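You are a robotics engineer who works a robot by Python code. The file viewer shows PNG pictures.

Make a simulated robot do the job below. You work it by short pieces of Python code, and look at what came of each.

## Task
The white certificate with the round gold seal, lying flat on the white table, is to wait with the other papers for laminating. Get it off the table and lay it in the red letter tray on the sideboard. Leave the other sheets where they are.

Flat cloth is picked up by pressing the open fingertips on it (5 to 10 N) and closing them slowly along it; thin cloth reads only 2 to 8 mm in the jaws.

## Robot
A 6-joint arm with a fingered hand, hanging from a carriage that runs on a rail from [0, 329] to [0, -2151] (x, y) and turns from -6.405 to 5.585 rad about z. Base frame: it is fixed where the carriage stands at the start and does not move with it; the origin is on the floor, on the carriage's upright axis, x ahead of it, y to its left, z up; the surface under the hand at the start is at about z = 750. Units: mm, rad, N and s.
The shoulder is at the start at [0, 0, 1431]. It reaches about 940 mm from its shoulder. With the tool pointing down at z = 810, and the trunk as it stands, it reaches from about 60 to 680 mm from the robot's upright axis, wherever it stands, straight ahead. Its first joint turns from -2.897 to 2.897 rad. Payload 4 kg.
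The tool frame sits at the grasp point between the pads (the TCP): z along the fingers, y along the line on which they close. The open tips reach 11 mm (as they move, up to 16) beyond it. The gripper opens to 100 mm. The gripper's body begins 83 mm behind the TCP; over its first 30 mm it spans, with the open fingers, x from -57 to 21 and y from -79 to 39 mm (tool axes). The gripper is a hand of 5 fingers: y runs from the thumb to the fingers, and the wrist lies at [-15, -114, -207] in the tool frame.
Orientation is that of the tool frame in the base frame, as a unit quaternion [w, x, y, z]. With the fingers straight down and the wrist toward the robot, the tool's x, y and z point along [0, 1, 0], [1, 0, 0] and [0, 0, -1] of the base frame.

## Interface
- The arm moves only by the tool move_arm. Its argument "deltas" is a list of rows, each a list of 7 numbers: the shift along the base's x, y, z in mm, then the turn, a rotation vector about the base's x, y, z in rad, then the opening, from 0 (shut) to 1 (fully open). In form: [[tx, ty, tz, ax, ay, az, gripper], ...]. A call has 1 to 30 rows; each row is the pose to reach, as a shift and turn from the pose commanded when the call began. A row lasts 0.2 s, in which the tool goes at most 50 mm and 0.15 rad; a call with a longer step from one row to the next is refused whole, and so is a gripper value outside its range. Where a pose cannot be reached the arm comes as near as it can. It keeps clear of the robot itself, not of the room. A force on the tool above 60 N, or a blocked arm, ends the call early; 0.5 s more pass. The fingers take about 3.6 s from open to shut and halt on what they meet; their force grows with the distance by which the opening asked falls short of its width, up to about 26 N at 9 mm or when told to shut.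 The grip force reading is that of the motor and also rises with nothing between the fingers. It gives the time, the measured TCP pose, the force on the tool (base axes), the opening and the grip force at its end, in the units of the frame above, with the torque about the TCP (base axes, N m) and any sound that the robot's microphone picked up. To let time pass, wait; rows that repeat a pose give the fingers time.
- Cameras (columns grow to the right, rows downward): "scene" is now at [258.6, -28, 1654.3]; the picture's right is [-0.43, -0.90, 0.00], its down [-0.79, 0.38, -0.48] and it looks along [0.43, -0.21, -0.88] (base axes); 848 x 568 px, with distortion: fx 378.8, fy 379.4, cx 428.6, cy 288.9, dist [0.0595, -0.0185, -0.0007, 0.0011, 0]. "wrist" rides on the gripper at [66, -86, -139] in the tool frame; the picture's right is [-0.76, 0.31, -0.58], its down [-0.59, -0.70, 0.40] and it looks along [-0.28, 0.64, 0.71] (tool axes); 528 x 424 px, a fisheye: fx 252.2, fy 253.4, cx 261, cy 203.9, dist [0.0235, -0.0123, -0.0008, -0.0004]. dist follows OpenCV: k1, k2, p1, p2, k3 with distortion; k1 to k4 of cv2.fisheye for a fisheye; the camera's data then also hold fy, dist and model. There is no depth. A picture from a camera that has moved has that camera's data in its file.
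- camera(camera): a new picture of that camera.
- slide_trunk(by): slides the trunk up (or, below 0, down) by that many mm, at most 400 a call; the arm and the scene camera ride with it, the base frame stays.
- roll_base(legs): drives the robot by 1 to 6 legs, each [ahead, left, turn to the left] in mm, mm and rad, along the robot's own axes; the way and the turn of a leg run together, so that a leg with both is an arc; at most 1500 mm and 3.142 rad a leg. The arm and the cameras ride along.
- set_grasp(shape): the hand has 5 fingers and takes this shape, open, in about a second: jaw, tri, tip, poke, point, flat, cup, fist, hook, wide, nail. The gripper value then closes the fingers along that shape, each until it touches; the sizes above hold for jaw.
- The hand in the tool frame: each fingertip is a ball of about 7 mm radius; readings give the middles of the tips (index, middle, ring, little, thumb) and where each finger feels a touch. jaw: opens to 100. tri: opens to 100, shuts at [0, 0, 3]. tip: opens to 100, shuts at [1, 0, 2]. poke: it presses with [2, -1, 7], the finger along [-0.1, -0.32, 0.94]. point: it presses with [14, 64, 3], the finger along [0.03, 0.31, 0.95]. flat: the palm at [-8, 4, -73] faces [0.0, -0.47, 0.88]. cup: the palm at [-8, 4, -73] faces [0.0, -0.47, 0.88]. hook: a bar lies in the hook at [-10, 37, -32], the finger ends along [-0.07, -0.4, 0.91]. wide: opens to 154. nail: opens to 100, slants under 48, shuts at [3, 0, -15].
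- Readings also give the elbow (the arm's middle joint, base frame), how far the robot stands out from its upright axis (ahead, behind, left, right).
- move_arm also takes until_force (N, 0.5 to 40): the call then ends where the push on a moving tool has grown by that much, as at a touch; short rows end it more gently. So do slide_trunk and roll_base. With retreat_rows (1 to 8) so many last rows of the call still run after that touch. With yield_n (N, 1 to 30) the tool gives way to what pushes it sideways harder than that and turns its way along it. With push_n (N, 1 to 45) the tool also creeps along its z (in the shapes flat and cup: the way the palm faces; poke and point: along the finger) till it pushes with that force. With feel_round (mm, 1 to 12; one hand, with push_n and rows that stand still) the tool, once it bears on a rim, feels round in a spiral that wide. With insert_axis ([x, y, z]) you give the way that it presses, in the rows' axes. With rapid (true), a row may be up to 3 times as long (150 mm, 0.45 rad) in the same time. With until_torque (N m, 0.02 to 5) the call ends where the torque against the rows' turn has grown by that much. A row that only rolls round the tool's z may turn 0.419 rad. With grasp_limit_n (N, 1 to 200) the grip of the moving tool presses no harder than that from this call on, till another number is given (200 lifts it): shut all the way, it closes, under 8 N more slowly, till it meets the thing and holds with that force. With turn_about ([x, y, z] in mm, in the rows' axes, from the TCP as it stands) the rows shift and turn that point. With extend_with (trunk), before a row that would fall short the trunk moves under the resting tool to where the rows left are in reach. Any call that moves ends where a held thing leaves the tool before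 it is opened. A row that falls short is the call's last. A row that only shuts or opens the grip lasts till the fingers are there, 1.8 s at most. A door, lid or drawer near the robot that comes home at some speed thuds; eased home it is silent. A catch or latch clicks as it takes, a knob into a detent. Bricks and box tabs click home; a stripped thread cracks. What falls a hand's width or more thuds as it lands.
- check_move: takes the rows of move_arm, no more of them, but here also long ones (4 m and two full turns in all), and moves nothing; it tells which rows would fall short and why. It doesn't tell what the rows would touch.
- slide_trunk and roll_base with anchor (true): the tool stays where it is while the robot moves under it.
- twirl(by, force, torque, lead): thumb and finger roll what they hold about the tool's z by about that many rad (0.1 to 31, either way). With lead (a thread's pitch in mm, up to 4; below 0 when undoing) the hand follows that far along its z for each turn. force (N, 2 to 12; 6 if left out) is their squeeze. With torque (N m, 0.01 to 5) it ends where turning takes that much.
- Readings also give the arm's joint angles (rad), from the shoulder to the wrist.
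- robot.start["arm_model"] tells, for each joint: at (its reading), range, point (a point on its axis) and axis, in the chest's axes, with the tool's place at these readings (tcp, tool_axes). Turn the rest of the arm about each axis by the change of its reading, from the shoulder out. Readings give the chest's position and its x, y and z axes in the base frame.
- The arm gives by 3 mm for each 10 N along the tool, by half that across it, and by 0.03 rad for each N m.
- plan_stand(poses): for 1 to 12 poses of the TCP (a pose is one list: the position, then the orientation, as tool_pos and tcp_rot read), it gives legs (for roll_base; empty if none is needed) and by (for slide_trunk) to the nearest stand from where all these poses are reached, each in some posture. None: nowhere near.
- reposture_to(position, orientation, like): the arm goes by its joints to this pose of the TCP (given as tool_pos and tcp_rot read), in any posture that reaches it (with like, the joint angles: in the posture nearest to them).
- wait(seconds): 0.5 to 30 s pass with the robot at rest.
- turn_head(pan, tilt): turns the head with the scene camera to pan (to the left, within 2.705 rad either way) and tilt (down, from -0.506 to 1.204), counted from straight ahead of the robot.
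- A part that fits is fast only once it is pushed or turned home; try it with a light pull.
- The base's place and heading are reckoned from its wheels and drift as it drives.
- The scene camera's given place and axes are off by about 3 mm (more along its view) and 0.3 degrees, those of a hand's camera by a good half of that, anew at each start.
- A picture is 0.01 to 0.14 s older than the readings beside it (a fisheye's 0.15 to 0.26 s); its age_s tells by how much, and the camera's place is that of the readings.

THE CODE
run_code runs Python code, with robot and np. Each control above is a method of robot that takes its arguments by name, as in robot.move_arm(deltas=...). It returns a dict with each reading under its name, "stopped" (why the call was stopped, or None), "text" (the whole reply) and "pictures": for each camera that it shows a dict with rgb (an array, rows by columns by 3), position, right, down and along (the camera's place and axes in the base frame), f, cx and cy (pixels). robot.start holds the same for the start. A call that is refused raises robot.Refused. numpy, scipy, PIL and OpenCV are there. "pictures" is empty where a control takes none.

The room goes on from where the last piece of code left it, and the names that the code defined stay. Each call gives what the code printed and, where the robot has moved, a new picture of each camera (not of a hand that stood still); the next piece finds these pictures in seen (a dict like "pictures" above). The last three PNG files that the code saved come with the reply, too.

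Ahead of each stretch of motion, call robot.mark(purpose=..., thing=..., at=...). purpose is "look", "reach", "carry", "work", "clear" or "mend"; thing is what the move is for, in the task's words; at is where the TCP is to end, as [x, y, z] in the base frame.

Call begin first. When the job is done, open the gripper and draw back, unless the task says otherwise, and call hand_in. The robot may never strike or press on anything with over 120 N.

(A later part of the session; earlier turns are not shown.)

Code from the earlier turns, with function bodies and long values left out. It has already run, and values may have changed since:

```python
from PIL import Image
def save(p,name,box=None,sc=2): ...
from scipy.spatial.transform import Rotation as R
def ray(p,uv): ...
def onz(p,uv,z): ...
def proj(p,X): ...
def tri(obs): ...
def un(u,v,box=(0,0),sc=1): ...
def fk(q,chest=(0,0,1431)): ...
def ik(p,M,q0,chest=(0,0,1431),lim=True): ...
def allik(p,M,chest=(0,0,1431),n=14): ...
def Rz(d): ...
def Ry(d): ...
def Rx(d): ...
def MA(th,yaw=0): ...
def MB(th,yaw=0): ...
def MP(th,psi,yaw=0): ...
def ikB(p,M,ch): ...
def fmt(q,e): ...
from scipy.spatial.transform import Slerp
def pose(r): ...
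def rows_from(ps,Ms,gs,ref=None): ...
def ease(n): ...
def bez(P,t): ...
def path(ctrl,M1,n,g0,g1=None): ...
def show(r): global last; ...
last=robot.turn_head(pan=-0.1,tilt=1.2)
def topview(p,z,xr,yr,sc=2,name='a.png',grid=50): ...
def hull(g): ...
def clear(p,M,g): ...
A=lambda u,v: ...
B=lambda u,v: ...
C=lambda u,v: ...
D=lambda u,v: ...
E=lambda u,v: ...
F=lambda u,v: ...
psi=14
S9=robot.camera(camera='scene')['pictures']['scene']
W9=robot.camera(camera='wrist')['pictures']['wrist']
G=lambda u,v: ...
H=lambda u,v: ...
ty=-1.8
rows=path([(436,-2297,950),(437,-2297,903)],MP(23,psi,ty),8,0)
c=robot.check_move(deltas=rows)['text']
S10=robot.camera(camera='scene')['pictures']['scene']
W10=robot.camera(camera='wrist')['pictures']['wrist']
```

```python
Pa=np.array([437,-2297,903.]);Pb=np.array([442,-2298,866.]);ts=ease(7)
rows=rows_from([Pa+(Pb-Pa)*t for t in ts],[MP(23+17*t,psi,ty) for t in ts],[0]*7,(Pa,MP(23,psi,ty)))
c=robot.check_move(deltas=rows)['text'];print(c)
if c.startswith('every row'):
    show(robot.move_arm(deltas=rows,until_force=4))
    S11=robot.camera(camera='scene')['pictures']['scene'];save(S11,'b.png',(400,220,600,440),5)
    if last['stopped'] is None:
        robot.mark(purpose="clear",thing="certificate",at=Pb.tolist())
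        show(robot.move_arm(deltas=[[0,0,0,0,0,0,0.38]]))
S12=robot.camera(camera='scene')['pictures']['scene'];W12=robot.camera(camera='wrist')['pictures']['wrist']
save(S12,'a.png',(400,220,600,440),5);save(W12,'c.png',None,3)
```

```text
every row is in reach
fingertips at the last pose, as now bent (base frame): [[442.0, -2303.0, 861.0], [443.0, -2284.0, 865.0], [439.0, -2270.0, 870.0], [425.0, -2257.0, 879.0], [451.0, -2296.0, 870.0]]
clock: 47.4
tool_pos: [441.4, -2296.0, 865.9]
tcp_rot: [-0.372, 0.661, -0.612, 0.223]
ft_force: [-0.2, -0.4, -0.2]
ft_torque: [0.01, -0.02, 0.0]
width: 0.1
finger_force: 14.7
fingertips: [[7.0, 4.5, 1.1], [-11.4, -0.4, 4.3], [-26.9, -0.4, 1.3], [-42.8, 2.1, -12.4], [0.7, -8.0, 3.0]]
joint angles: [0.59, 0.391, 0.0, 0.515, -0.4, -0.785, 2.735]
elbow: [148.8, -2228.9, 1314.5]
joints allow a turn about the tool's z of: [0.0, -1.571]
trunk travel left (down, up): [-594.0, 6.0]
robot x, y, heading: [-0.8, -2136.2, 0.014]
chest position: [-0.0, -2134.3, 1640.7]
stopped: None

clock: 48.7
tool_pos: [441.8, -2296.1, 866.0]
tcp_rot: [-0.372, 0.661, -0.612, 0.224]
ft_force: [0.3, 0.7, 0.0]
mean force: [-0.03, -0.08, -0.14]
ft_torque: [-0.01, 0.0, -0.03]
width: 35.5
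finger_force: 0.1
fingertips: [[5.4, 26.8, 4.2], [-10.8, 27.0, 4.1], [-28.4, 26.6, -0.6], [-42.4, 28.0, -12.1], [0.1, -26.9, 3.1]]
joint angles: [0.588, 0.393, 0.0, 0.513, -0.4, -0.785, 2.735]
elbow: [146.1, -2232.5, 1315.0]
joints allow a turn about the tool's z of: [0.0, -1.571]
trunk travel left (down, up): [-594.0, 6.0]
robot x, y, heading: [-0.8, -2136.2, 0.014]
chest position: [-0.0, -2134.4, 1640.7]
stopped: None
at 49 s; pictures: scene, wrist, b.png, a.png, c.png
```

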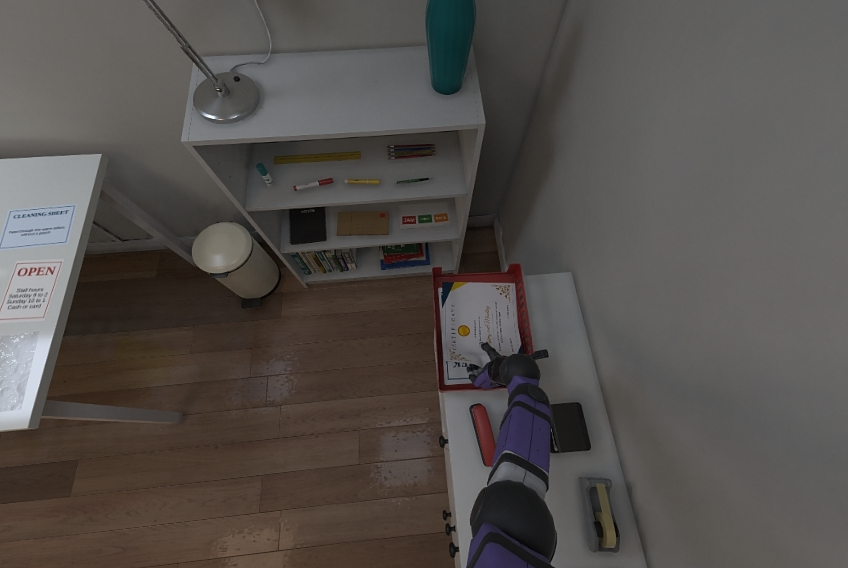

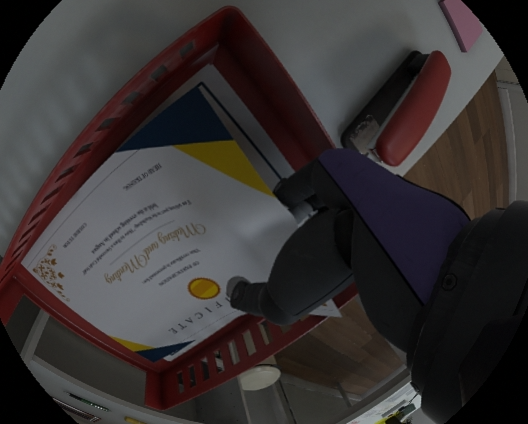

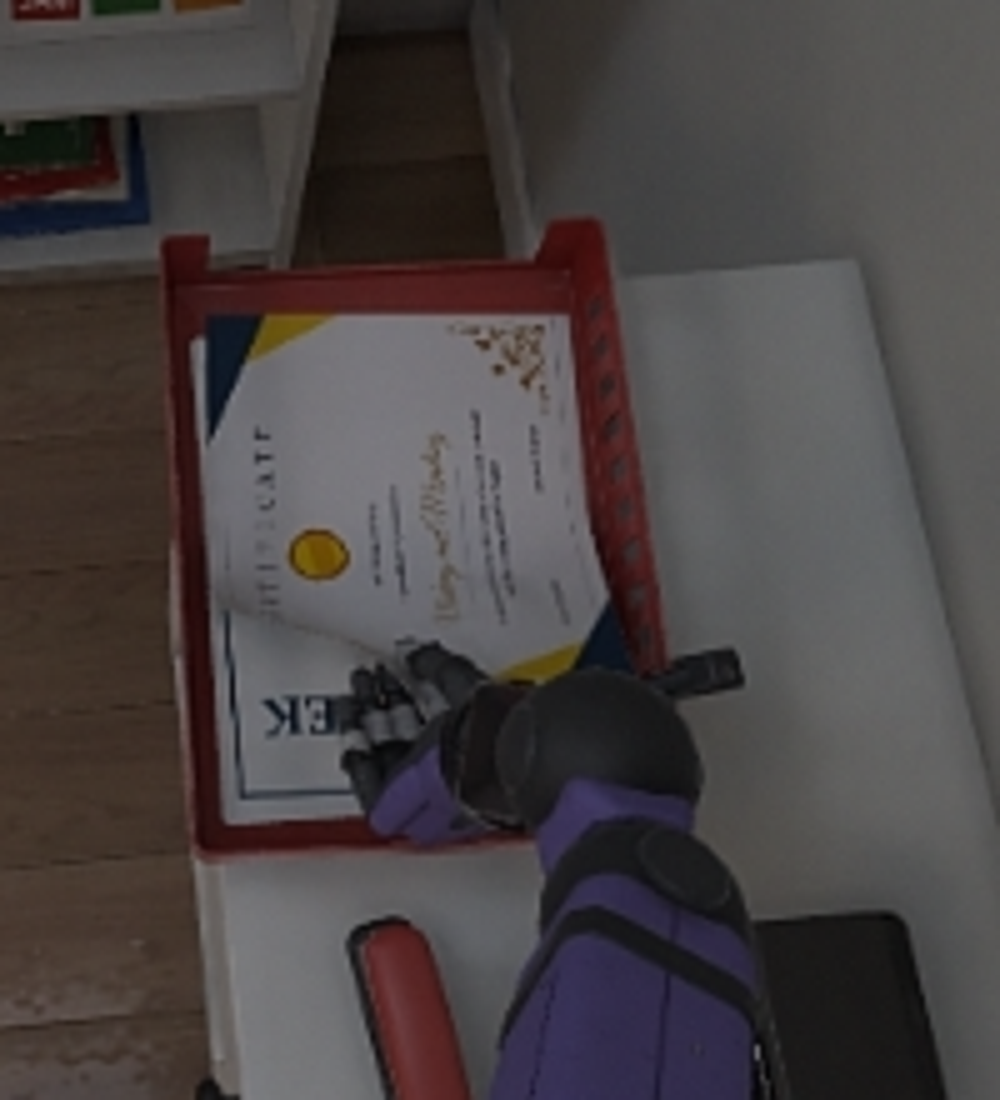

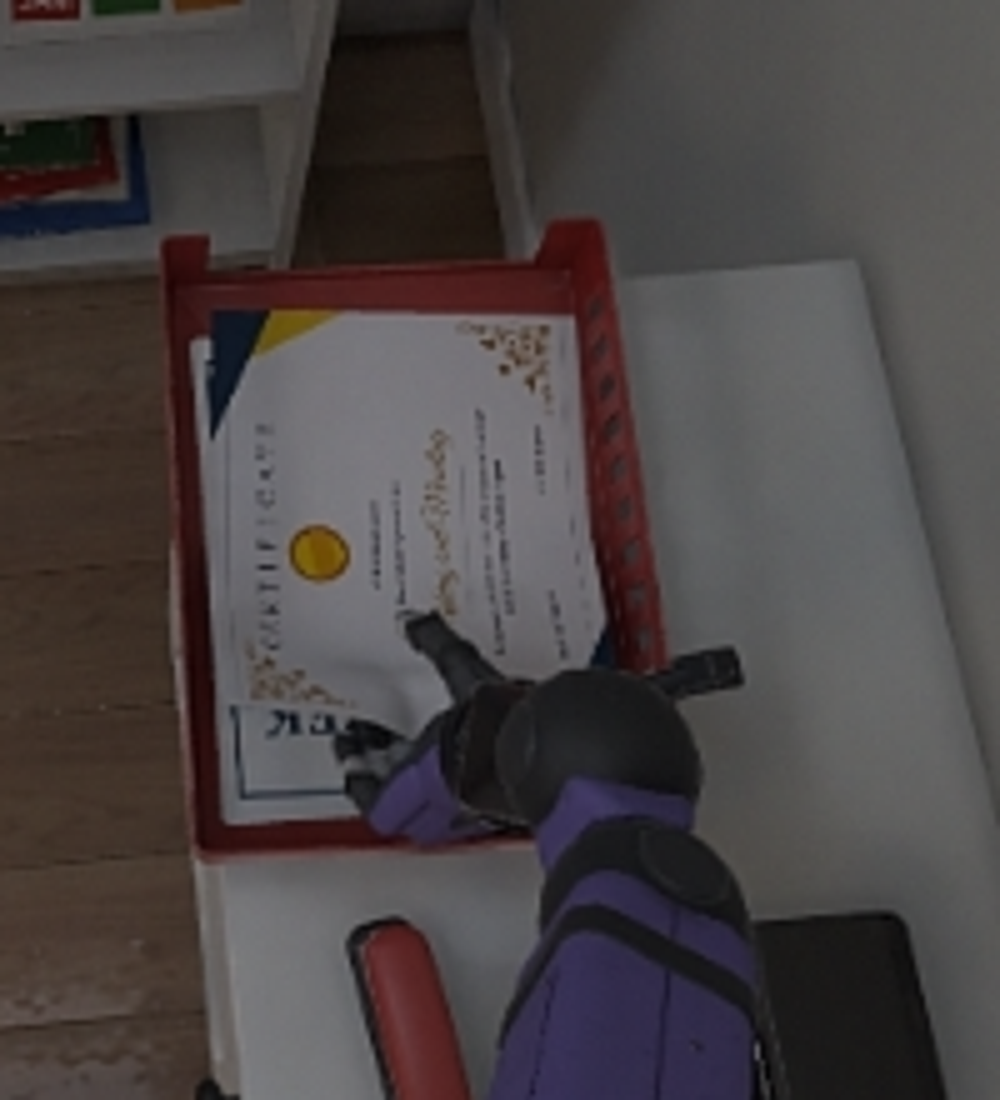

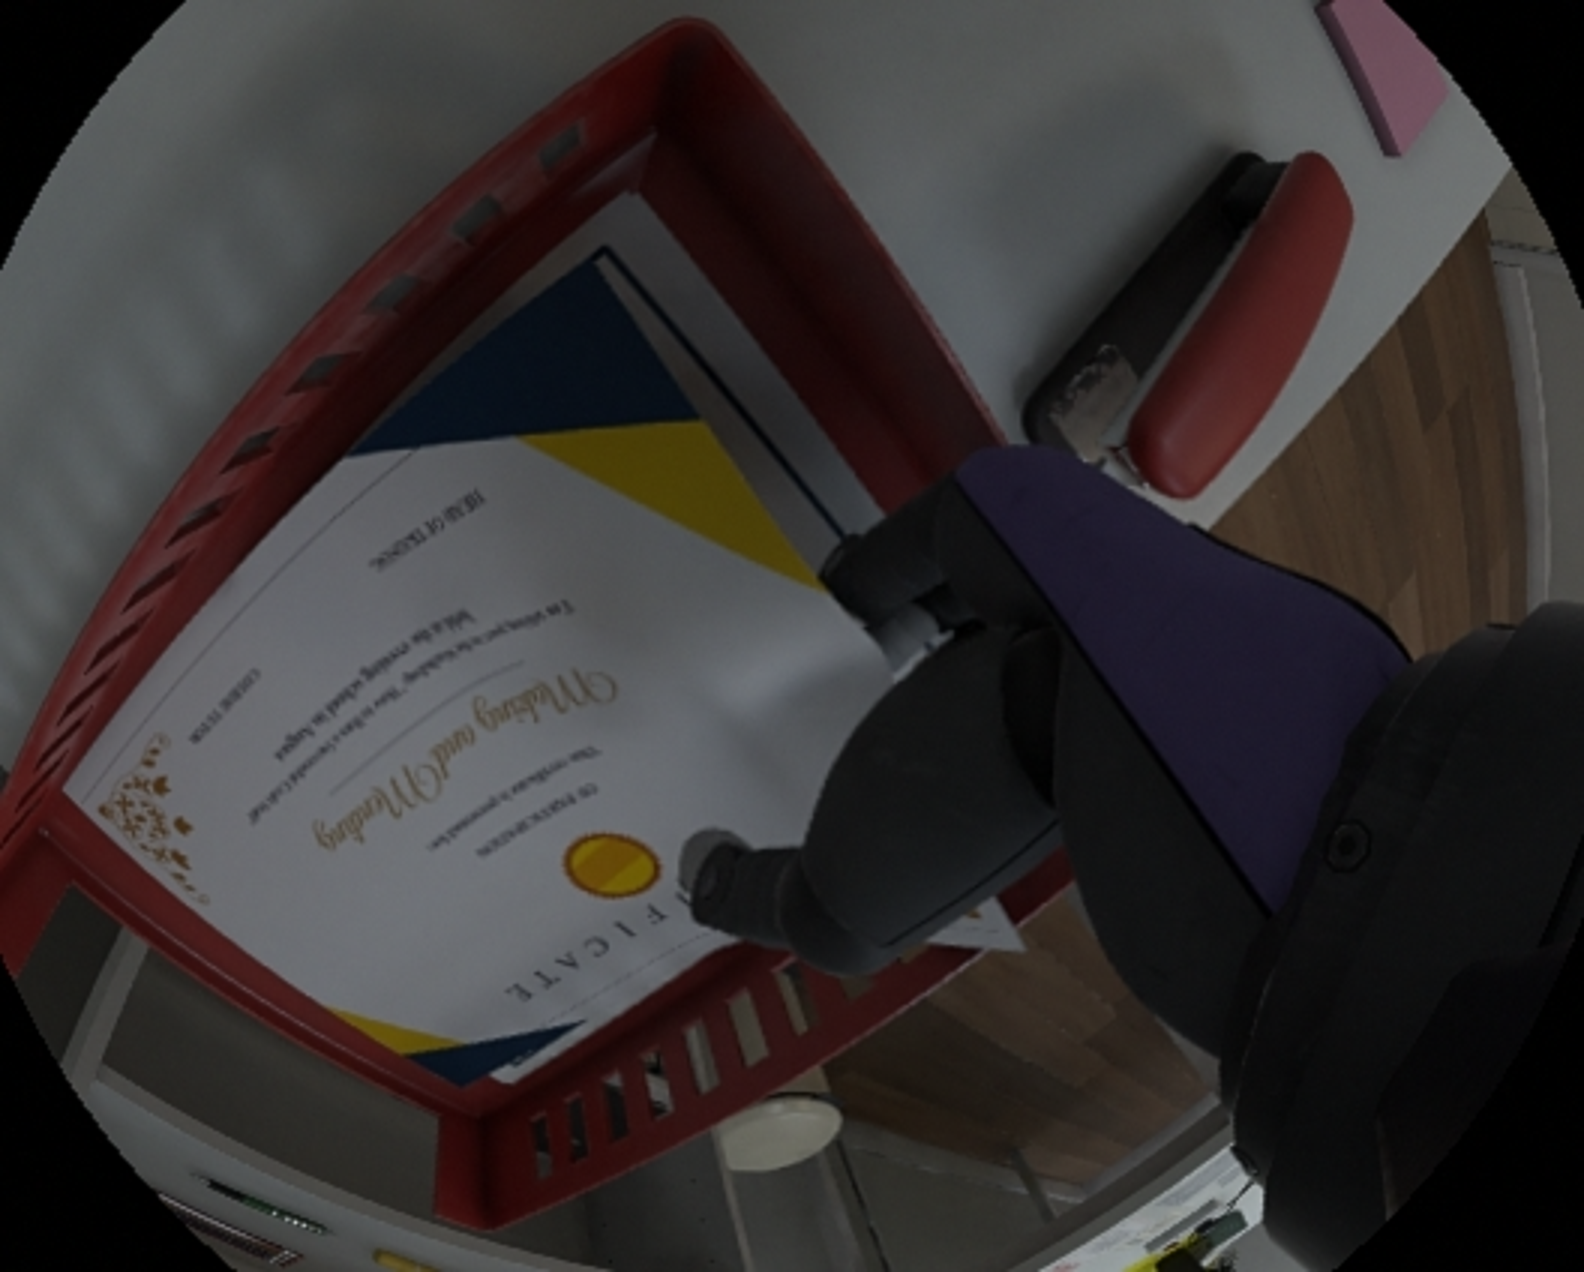

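```python
Pc=Pb+np.array([-48,0,50.]);ts=ease(8)
rows=rows_from([Pb+(Pc-Pb)*t for t in ts],[MP(40,psi,ty)]*8,[.38]*8,(Pb,MP(40,psi,ty)))
c=robot.check_move(deltas=rows)['text'];print(c)
robot.mark(purpose="clear",thing="certificate",at=Pc.tolist())
if c.startswith('every row'): show(robot.move_arm(deltas=rows,until_force=4))
S13=robot.camera(camera='scene')['pictures']['scene'];W13=robot.camera(camera='wrist')['pictures']['wrist']
save(S13,'a.png',(400,220,600,440),5);save(W13,'c.png',None,3)
```

```text
every row is in reach
fingertips at the last pose, as now bent (base frame): [[381.0, -2300.0, 892.0], [379.0, -2284.0, 895.0], [373.0, -2268.0, 900.0], [361.0, -2257.0, 909.0], [414.0, -2296.0, 935.0]]
clock: 52.0
tool_pos: [393.6, -2297.4, 915.9]
tcp_rot: [-0.371, 0.661, -0.612, 0.224]
ft_force: [-0.3, -0.7, -0.3]
ft_torque: [-0.02, 0.0, 0.0]
width: 35.9
finger_force: 0.0
fingertips: [[5.4, 26.8, 4.2], [-10.8, 27.0, 4.1], [-28.4, 26.6, -0.6], [-41.5, 26.1, -12.2], [0.1, -26.9, 3.1]]
joint angles: [0.703, 0.126, 0.0, 1.091, -0.646, -1.084, 2.911]
elbow: [64.9, -2188.5, 1276.5]
joints allow a turn about the tool's z of: [0.0, -2.094]
trunk travel left (down, up): [-594.0, 6.0]
robot x, y, heading: [-0.8, -2136.2, 0.014]
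chest position: [-0.0, -2134.3, 1640.7]
stopped: None
at 52 s; pictures: scene, wrist, a.png, c.png
```

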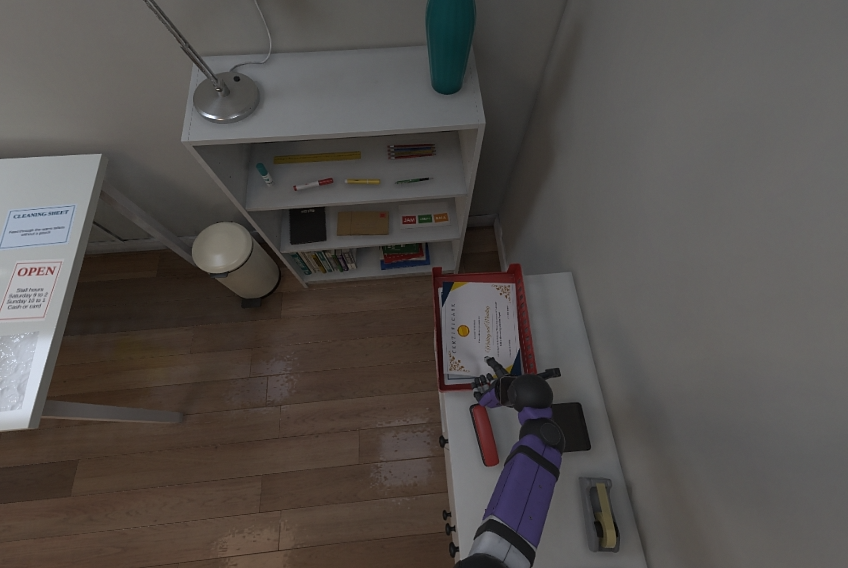

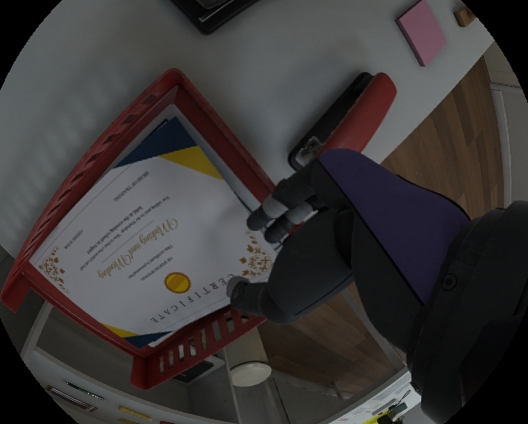

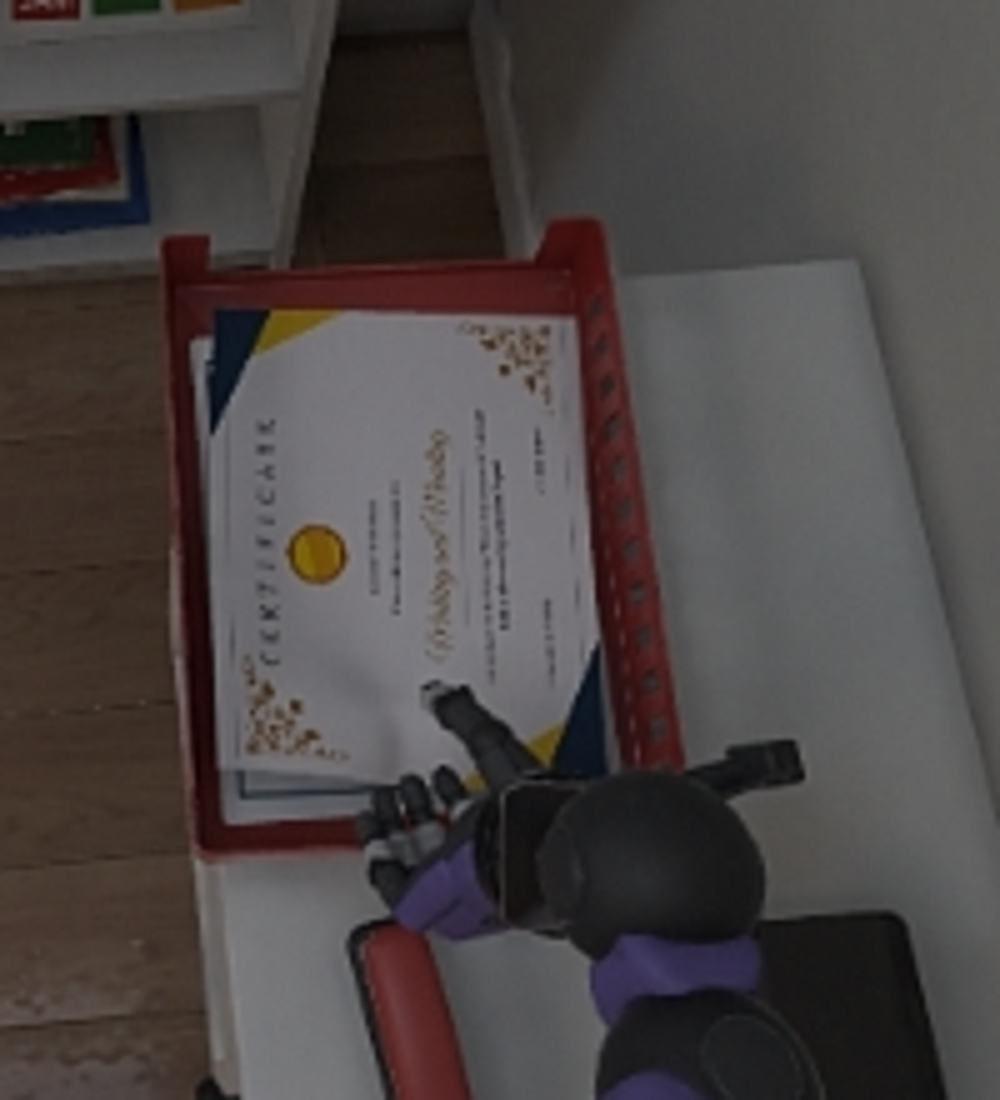

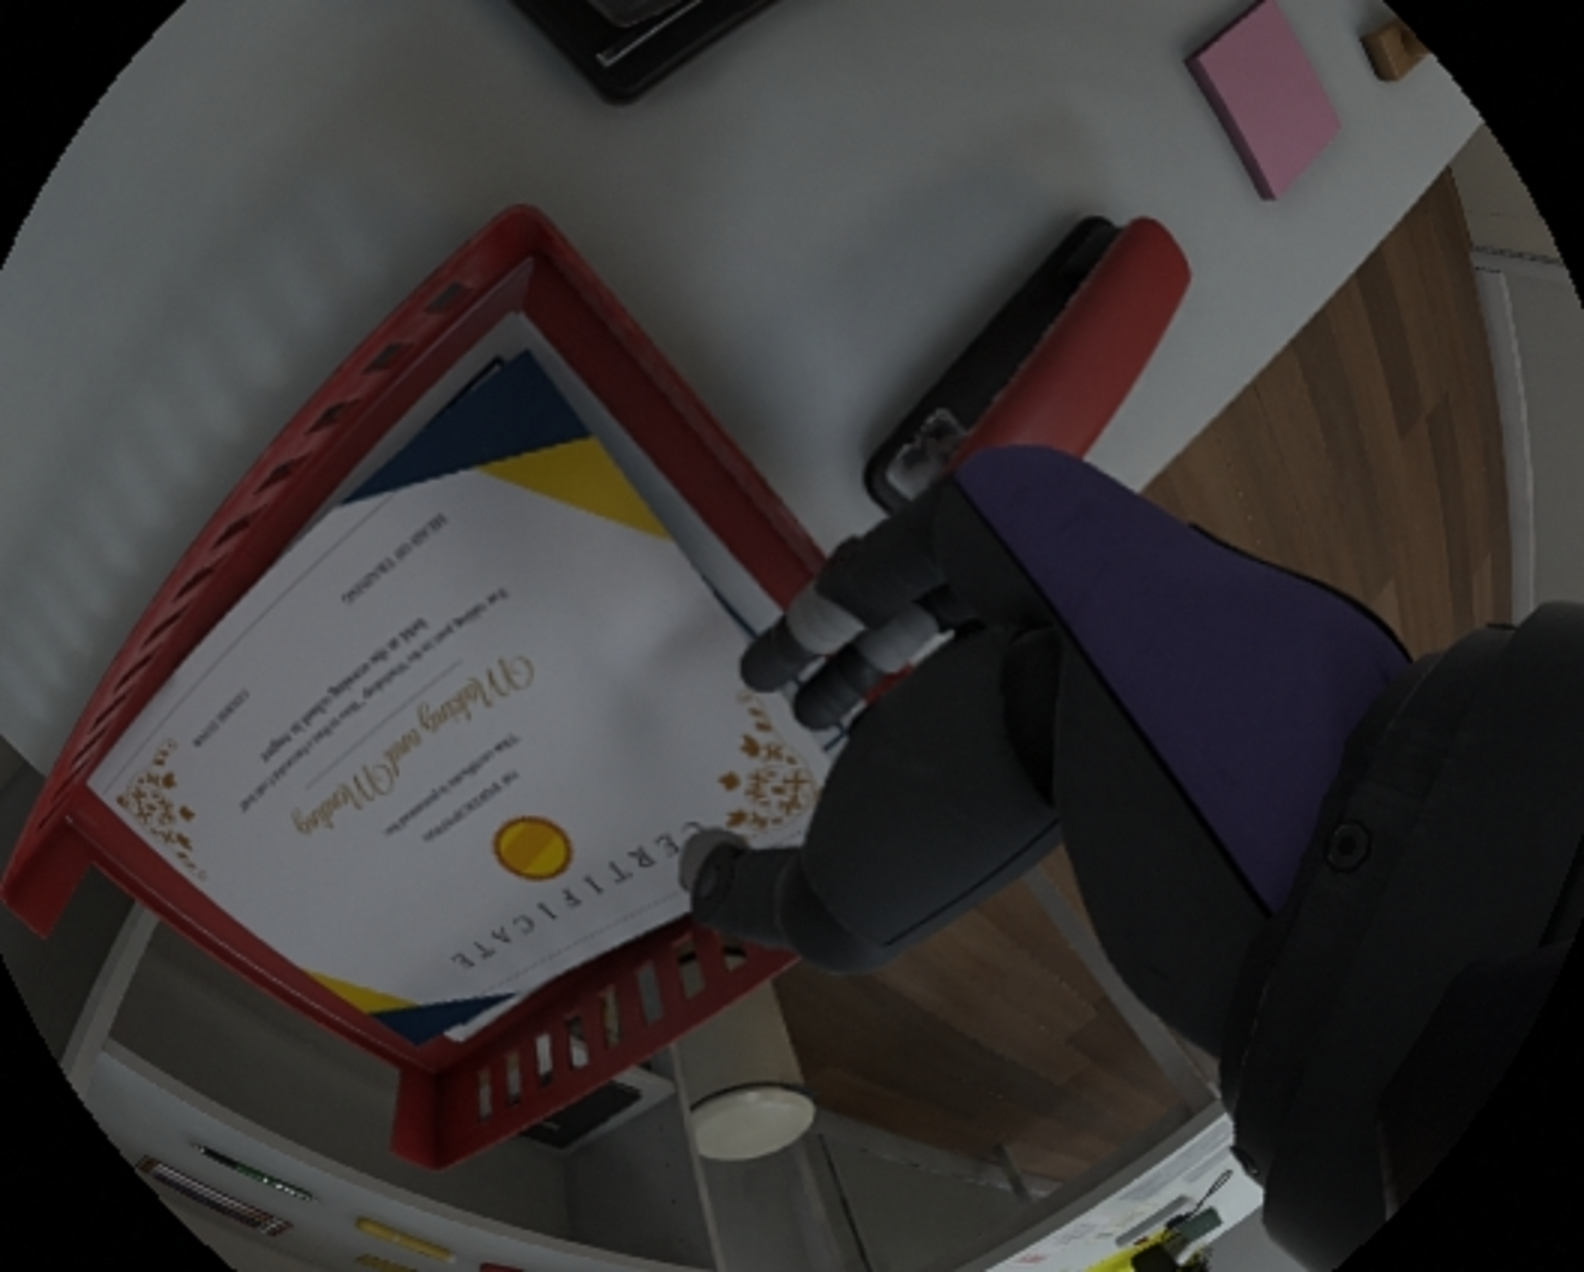

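```python
Pd=np.array([310,-2270,1005.]);Md=MB(15,-20)
ts=ease(10);sl=Slerp([0,1],R.from_matrix([MP(40,psi,ty),Md]))
for Pd,Md in [(np.array([320,-2300,1000.]),MB(18,-5)),(np.array([320,-2300,1000.]),MB(30,-10)),(np.array([320,-2300,990.]),MB(35,-15)),(np.array([320,-2300,990.]),MB(10,10))]:
    sl=Slerp([0,1],R.from_matrix([MP(40,psi,ty),Md]));q=np.array(last['joint angles']);out=[]
    for t in ts:
        q,e=ik(Pc+(Pd-Pc)*t,sl(t).as_matrix(),q,np.array([0,-2134.3,1640.7]),lim=False);out.append(q[6])
    print(Pd,np.round(out,2),q)
```

```text
[  320. -2300.  1000.] [2.91 2.93 2.94 2.94 2.94 2.93 2.92 2.91 2.91 2.9 ] [ 0.935 -0.344  0.     1.69  -0.661 -0.795  2.9  ]
[  320. -2300.  1000.] [2.92 2.95 2.98 3.   3.02 3.03 3.03 3.03 3.03 3.02] [ 0.704 -0.308  0.     1.766 -0.423 -1.069  3.023]
[  320. -2300.   990.] [2.92 2.96 2.99 3.02 3.05 3.06 3.07 3.07 3.06 3.06] [ 0.581 -0.276  0.     1.743 -0.243 -1.156  3.06 ]
[  320. -2300.   990.] [2.9  2.9  2.89 2.86 2.84 2.8  2.76 2.73 2.7  2.69] [ 1.24  -0.206  0.     1.433 -1.097 -0.712  2.687]
at 52 s; pictures: none, as the robot has not moved
```

```python
Pd=np.array([320,-2300,1000.]);Md=MB(15,0);sl=Slerp([0,1],R.from_matrix([MP(40,psi,ty),Md]))
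rows=rows_from([bez([Pc,Pc+[-20,0,50],Pd],t) for t in ts],[sl(min(t,1)).as_matrix() for t in ts],[.38,.38,.45,.55,.65,.75,.85,.95,1,1],(Pc,MP(40,psi,ty)))
c=robot.check_move(deltas=rows)['text'];print(c)
robot.mark(purpose="clear",thing="red letter tray",at=Pd.tolist())
if c.startswith('every row'): show(robot.move_arm(deltas=rows))
S14=robot.camera(camera='scene')['pictures']['scene'];W14=robot.camera(camera='wrist')['pictures']['wrist']
save(S14,'a.png',(420,255,560,400),8);save(W14,'c.png',None,3)
```

```text
every row is in reach
fingertips at the last pose, as now bent (base frame): [[317.0, -2304.0, 973.0], [318.0, -2287.0, 974.0], [314.0, -2270.0, 974.0], [302.0, -2256.0, 978.0], [330.0, -2298.0, 1025.0]]
clock: 54.5
tool_pos: [320.7, -2299.0, 1000.4]
tcp_rot: [0.431, -0.56, 0.562, -0.431]
ft_force: [0.3, -0.2, 0.1]
ft_torque: [0.01, -0.06, -0.01]
width: 98.0
finger_force: 0.1
fingertips: [[5.5, 55.0, -0.3], [-11.1, 56.9, 4.4], [-27.4, 57.1, 0.8], [-42.7, 53.8, -20.3], [1.0, -58.0, 3.7]]
joint angles: [1.073, -0.316, 0.0, 1.632, -0.831, -0.757, 2.836]
elbow: [-38.6, -2061.3, 1277.1]
joints allow a turn about the tool's z of: [0.0, -2.269]
trunk travel left (down, up): [-594.0, 6.0]
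robot x, y, heading: [-0.8, -2136.2, 0.014]
chest position: [-0.0, -2134.4, 1640.7]
stopped: None
at 55 s; pictures: scene, wrist, a.png, c.png
```

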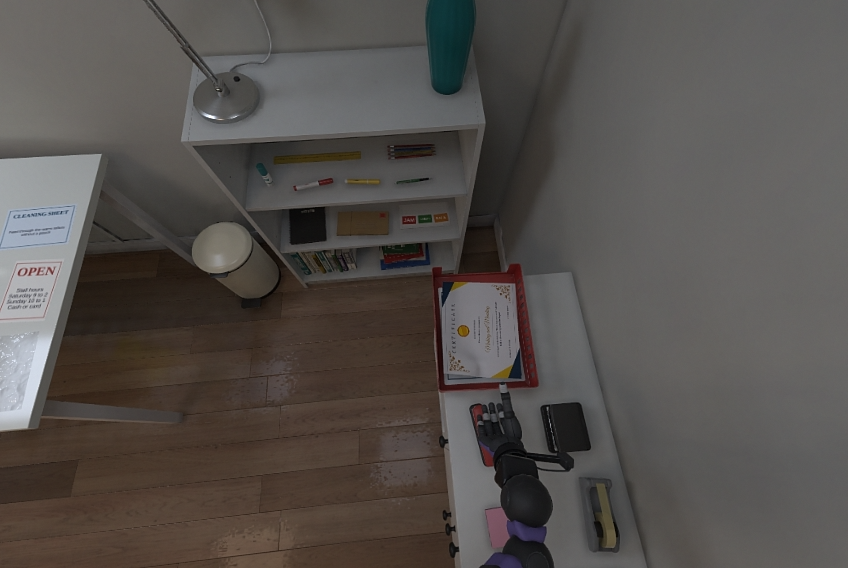

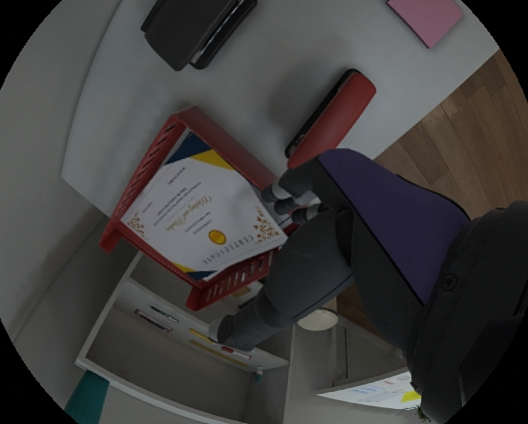

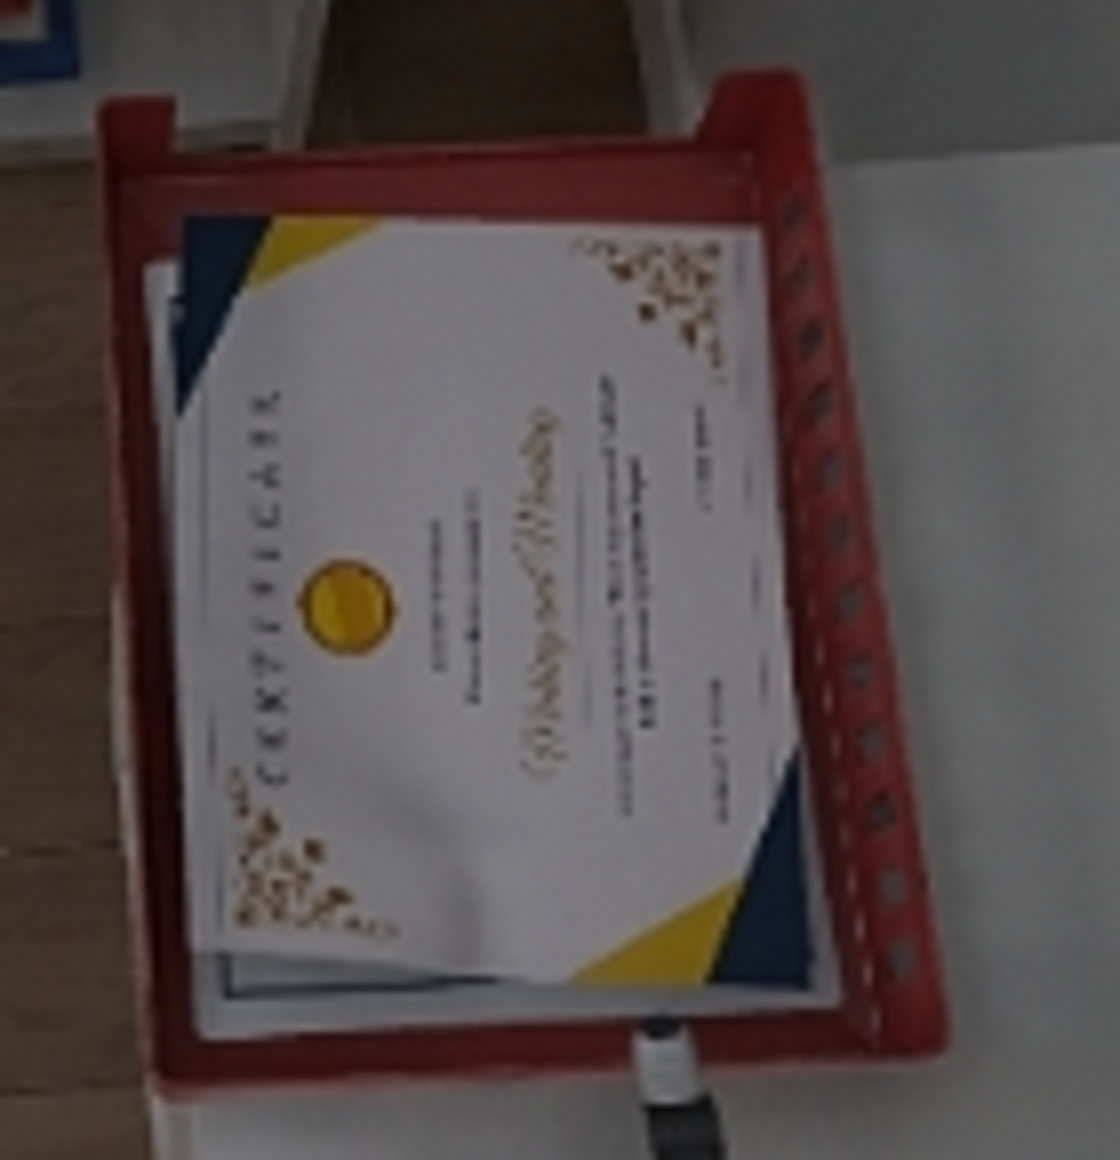

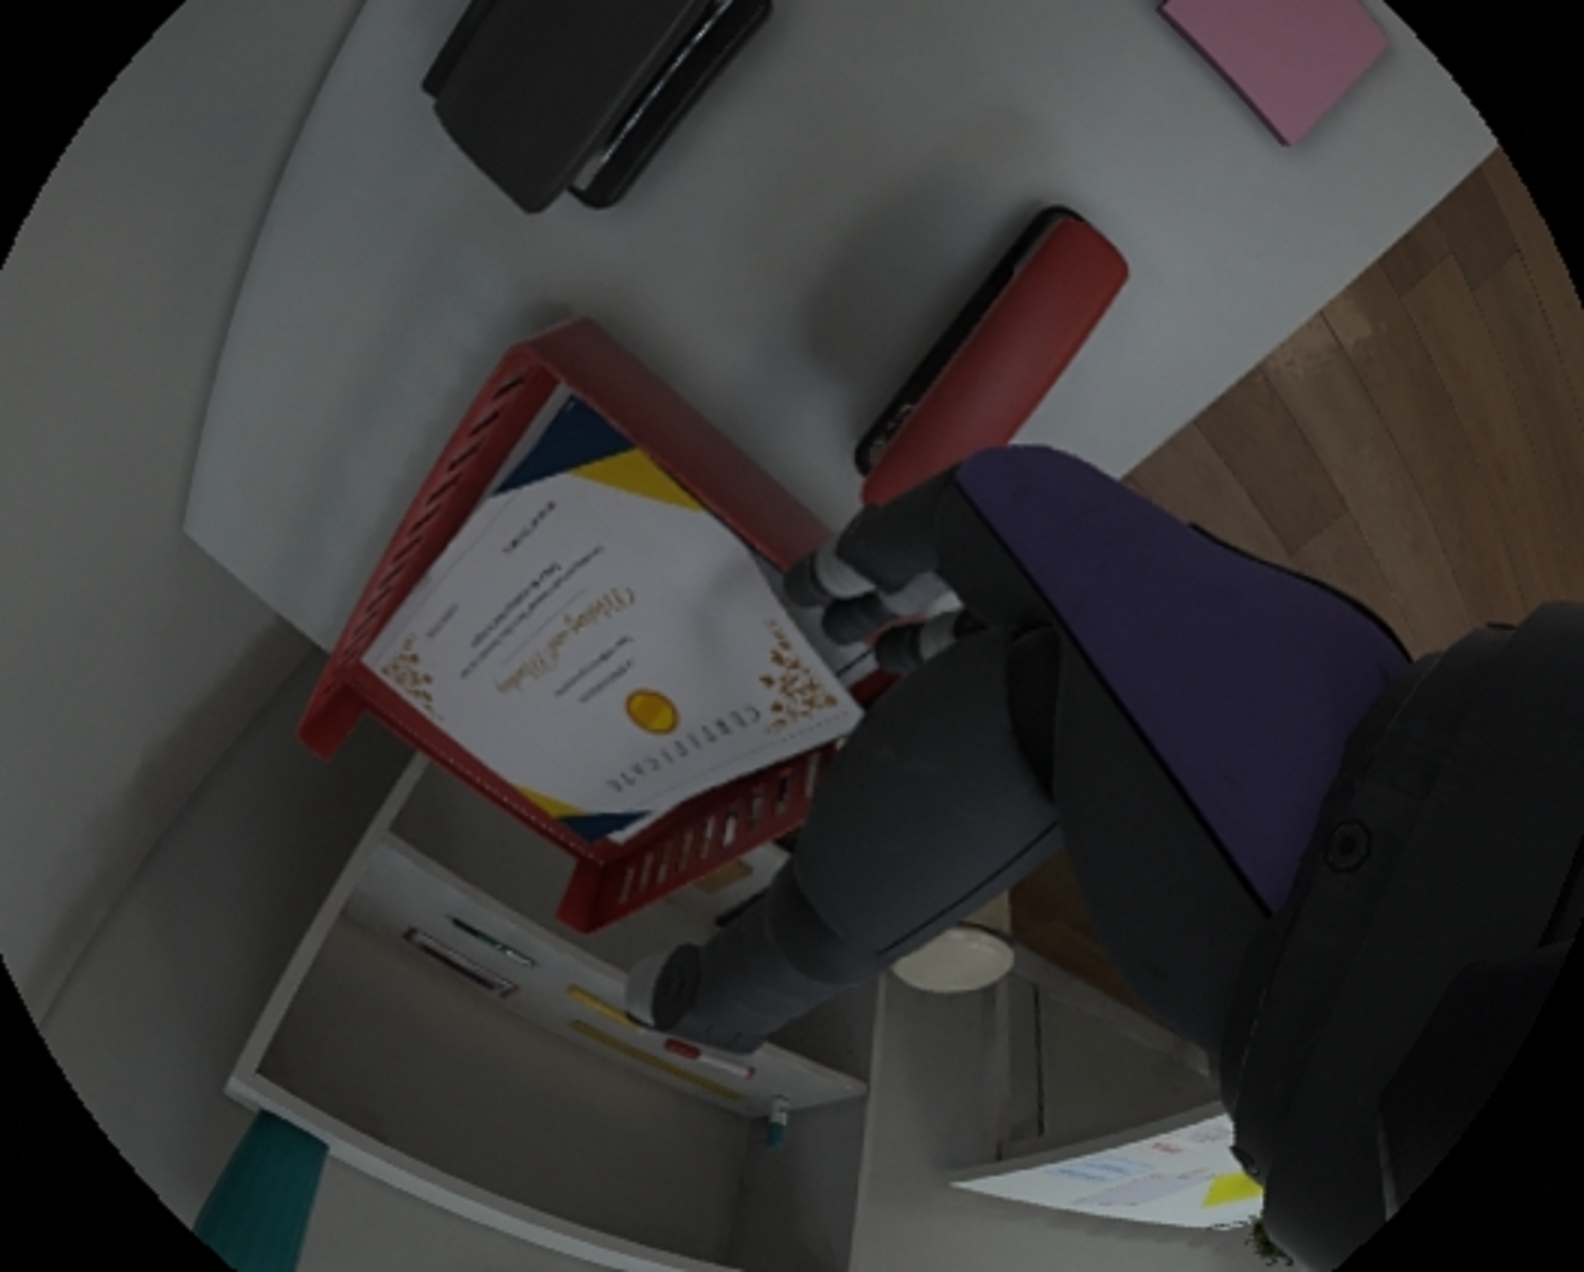

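```python
I=lambda u,v:(S14,un(u,v,(420,255),8));J=lambda u,v:(W14,un(u,v,(0,0),3));K=lambda u,v:(W13,un(u,v,(0,0),3))
for k,o in {'nearL':[I(190,947),J(864,713)],'nearR':[I(812,990),K(528,348)],'farR':[I(760,227),J(362,661),K(87,783)],'farL':[I(184,214),J(589,841),K(417,1046)],'seal':[I(347,608),J(651,711),K(532,847)],
 'yellow tip':[I(565,982),J(706,511),K(671,540)],'orn tip':[I(395,932),J(772,622),K(745,692)],'orn corner':[I(240,923),J(836,707)],'under farL':[I(145,264),J(620,844),K(460,1042)],'under nearR':[I(843,1003),K(518,311)],'rim nearR':[I(948,1053),J(517,346),K(521,204)],'rim farL':[I(98,101),J(585,934),K(438,1170)]}.items(): print(k,tri(o))
print(onz(*I(155,1100),859))
im=Image.fromarray((np.clip(W14['rgb']/255*1.8,0,1)**.8*255).astype('u1')).crop((90,95,320,320)).resize((1380,1350),Image.BICUBIC);im.save('a.png')
```

```text
nearL (array([  411.244, -2190.865,   829.462]), [3.6, 3.6])
nearR (array([  379.951, -2397.466,   808.33 ]), [0.8, 0.8])
farR (array([  660.854, -2431.948,   799.226]), [2.9, 2.5, 1.0])
farL (array([  684.738, -2217.3  ,   800.847]), [3.3, 3.8, 1.1])
seal (array([  528.094, -2260.235,   800.012]), [2.6, 3.5, 1.0])
yellow tip (array([  390.549, -2317.506,   806.917]), [2.3, 3.2, 1.1])
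orn tip (array([  409.296, -2259.526,   819.982]), [1.1, 1.7, 1.1])
orn corner (array([  415.942, -2207.267,   834.859]), [2.4, 2.4])
under farL (array([  666.248, -2200.436,   799.787]), [2.9, 3.0, 0.1])
under nearR (array([  374.969, -2408.487,   803.597]), [1.3, 1.3])
rim nearR (array([  351.391, -2424.163,   865.436]), [1.8, 1.8, 0.2])
rim farL (array([  706.986, -2186.418,   860.293]), [3.5, 4.2, 0.8])
[  357.504 -2171.202   859.   ]
at 55 s; pictures: a.png
```

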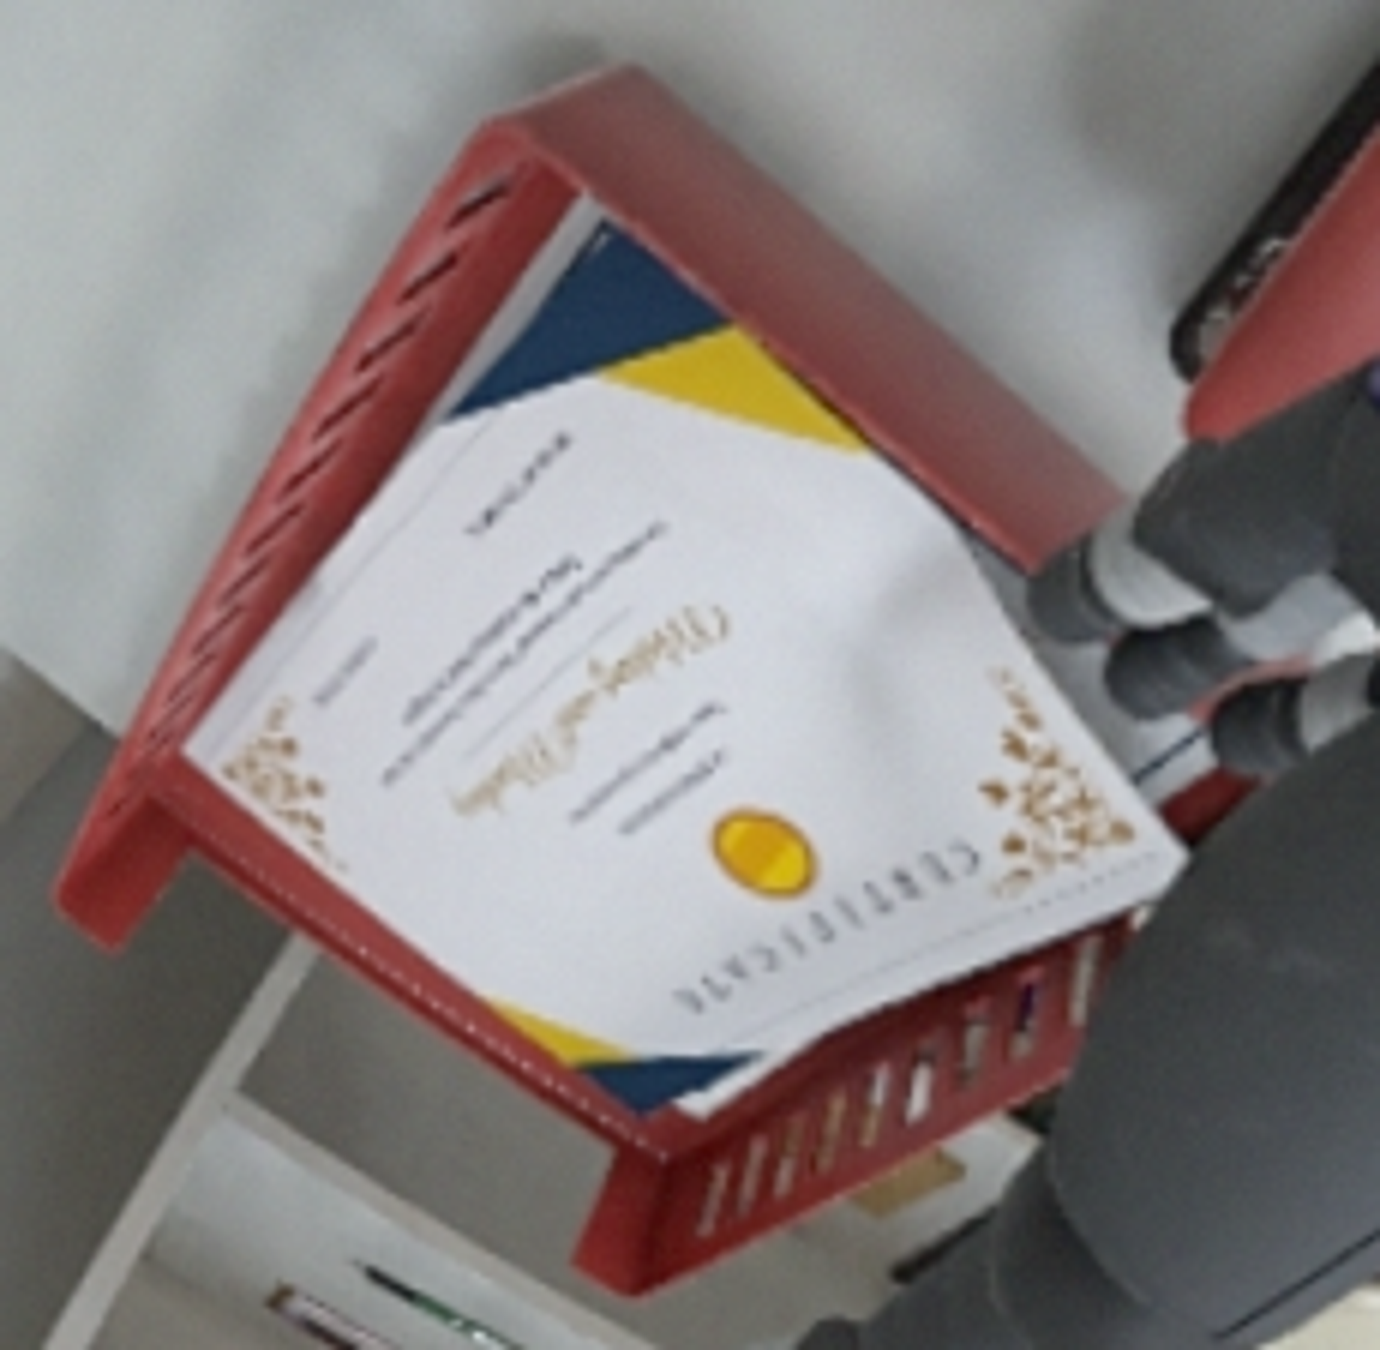

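Request:
hand_in()

```text
Handed in.
```

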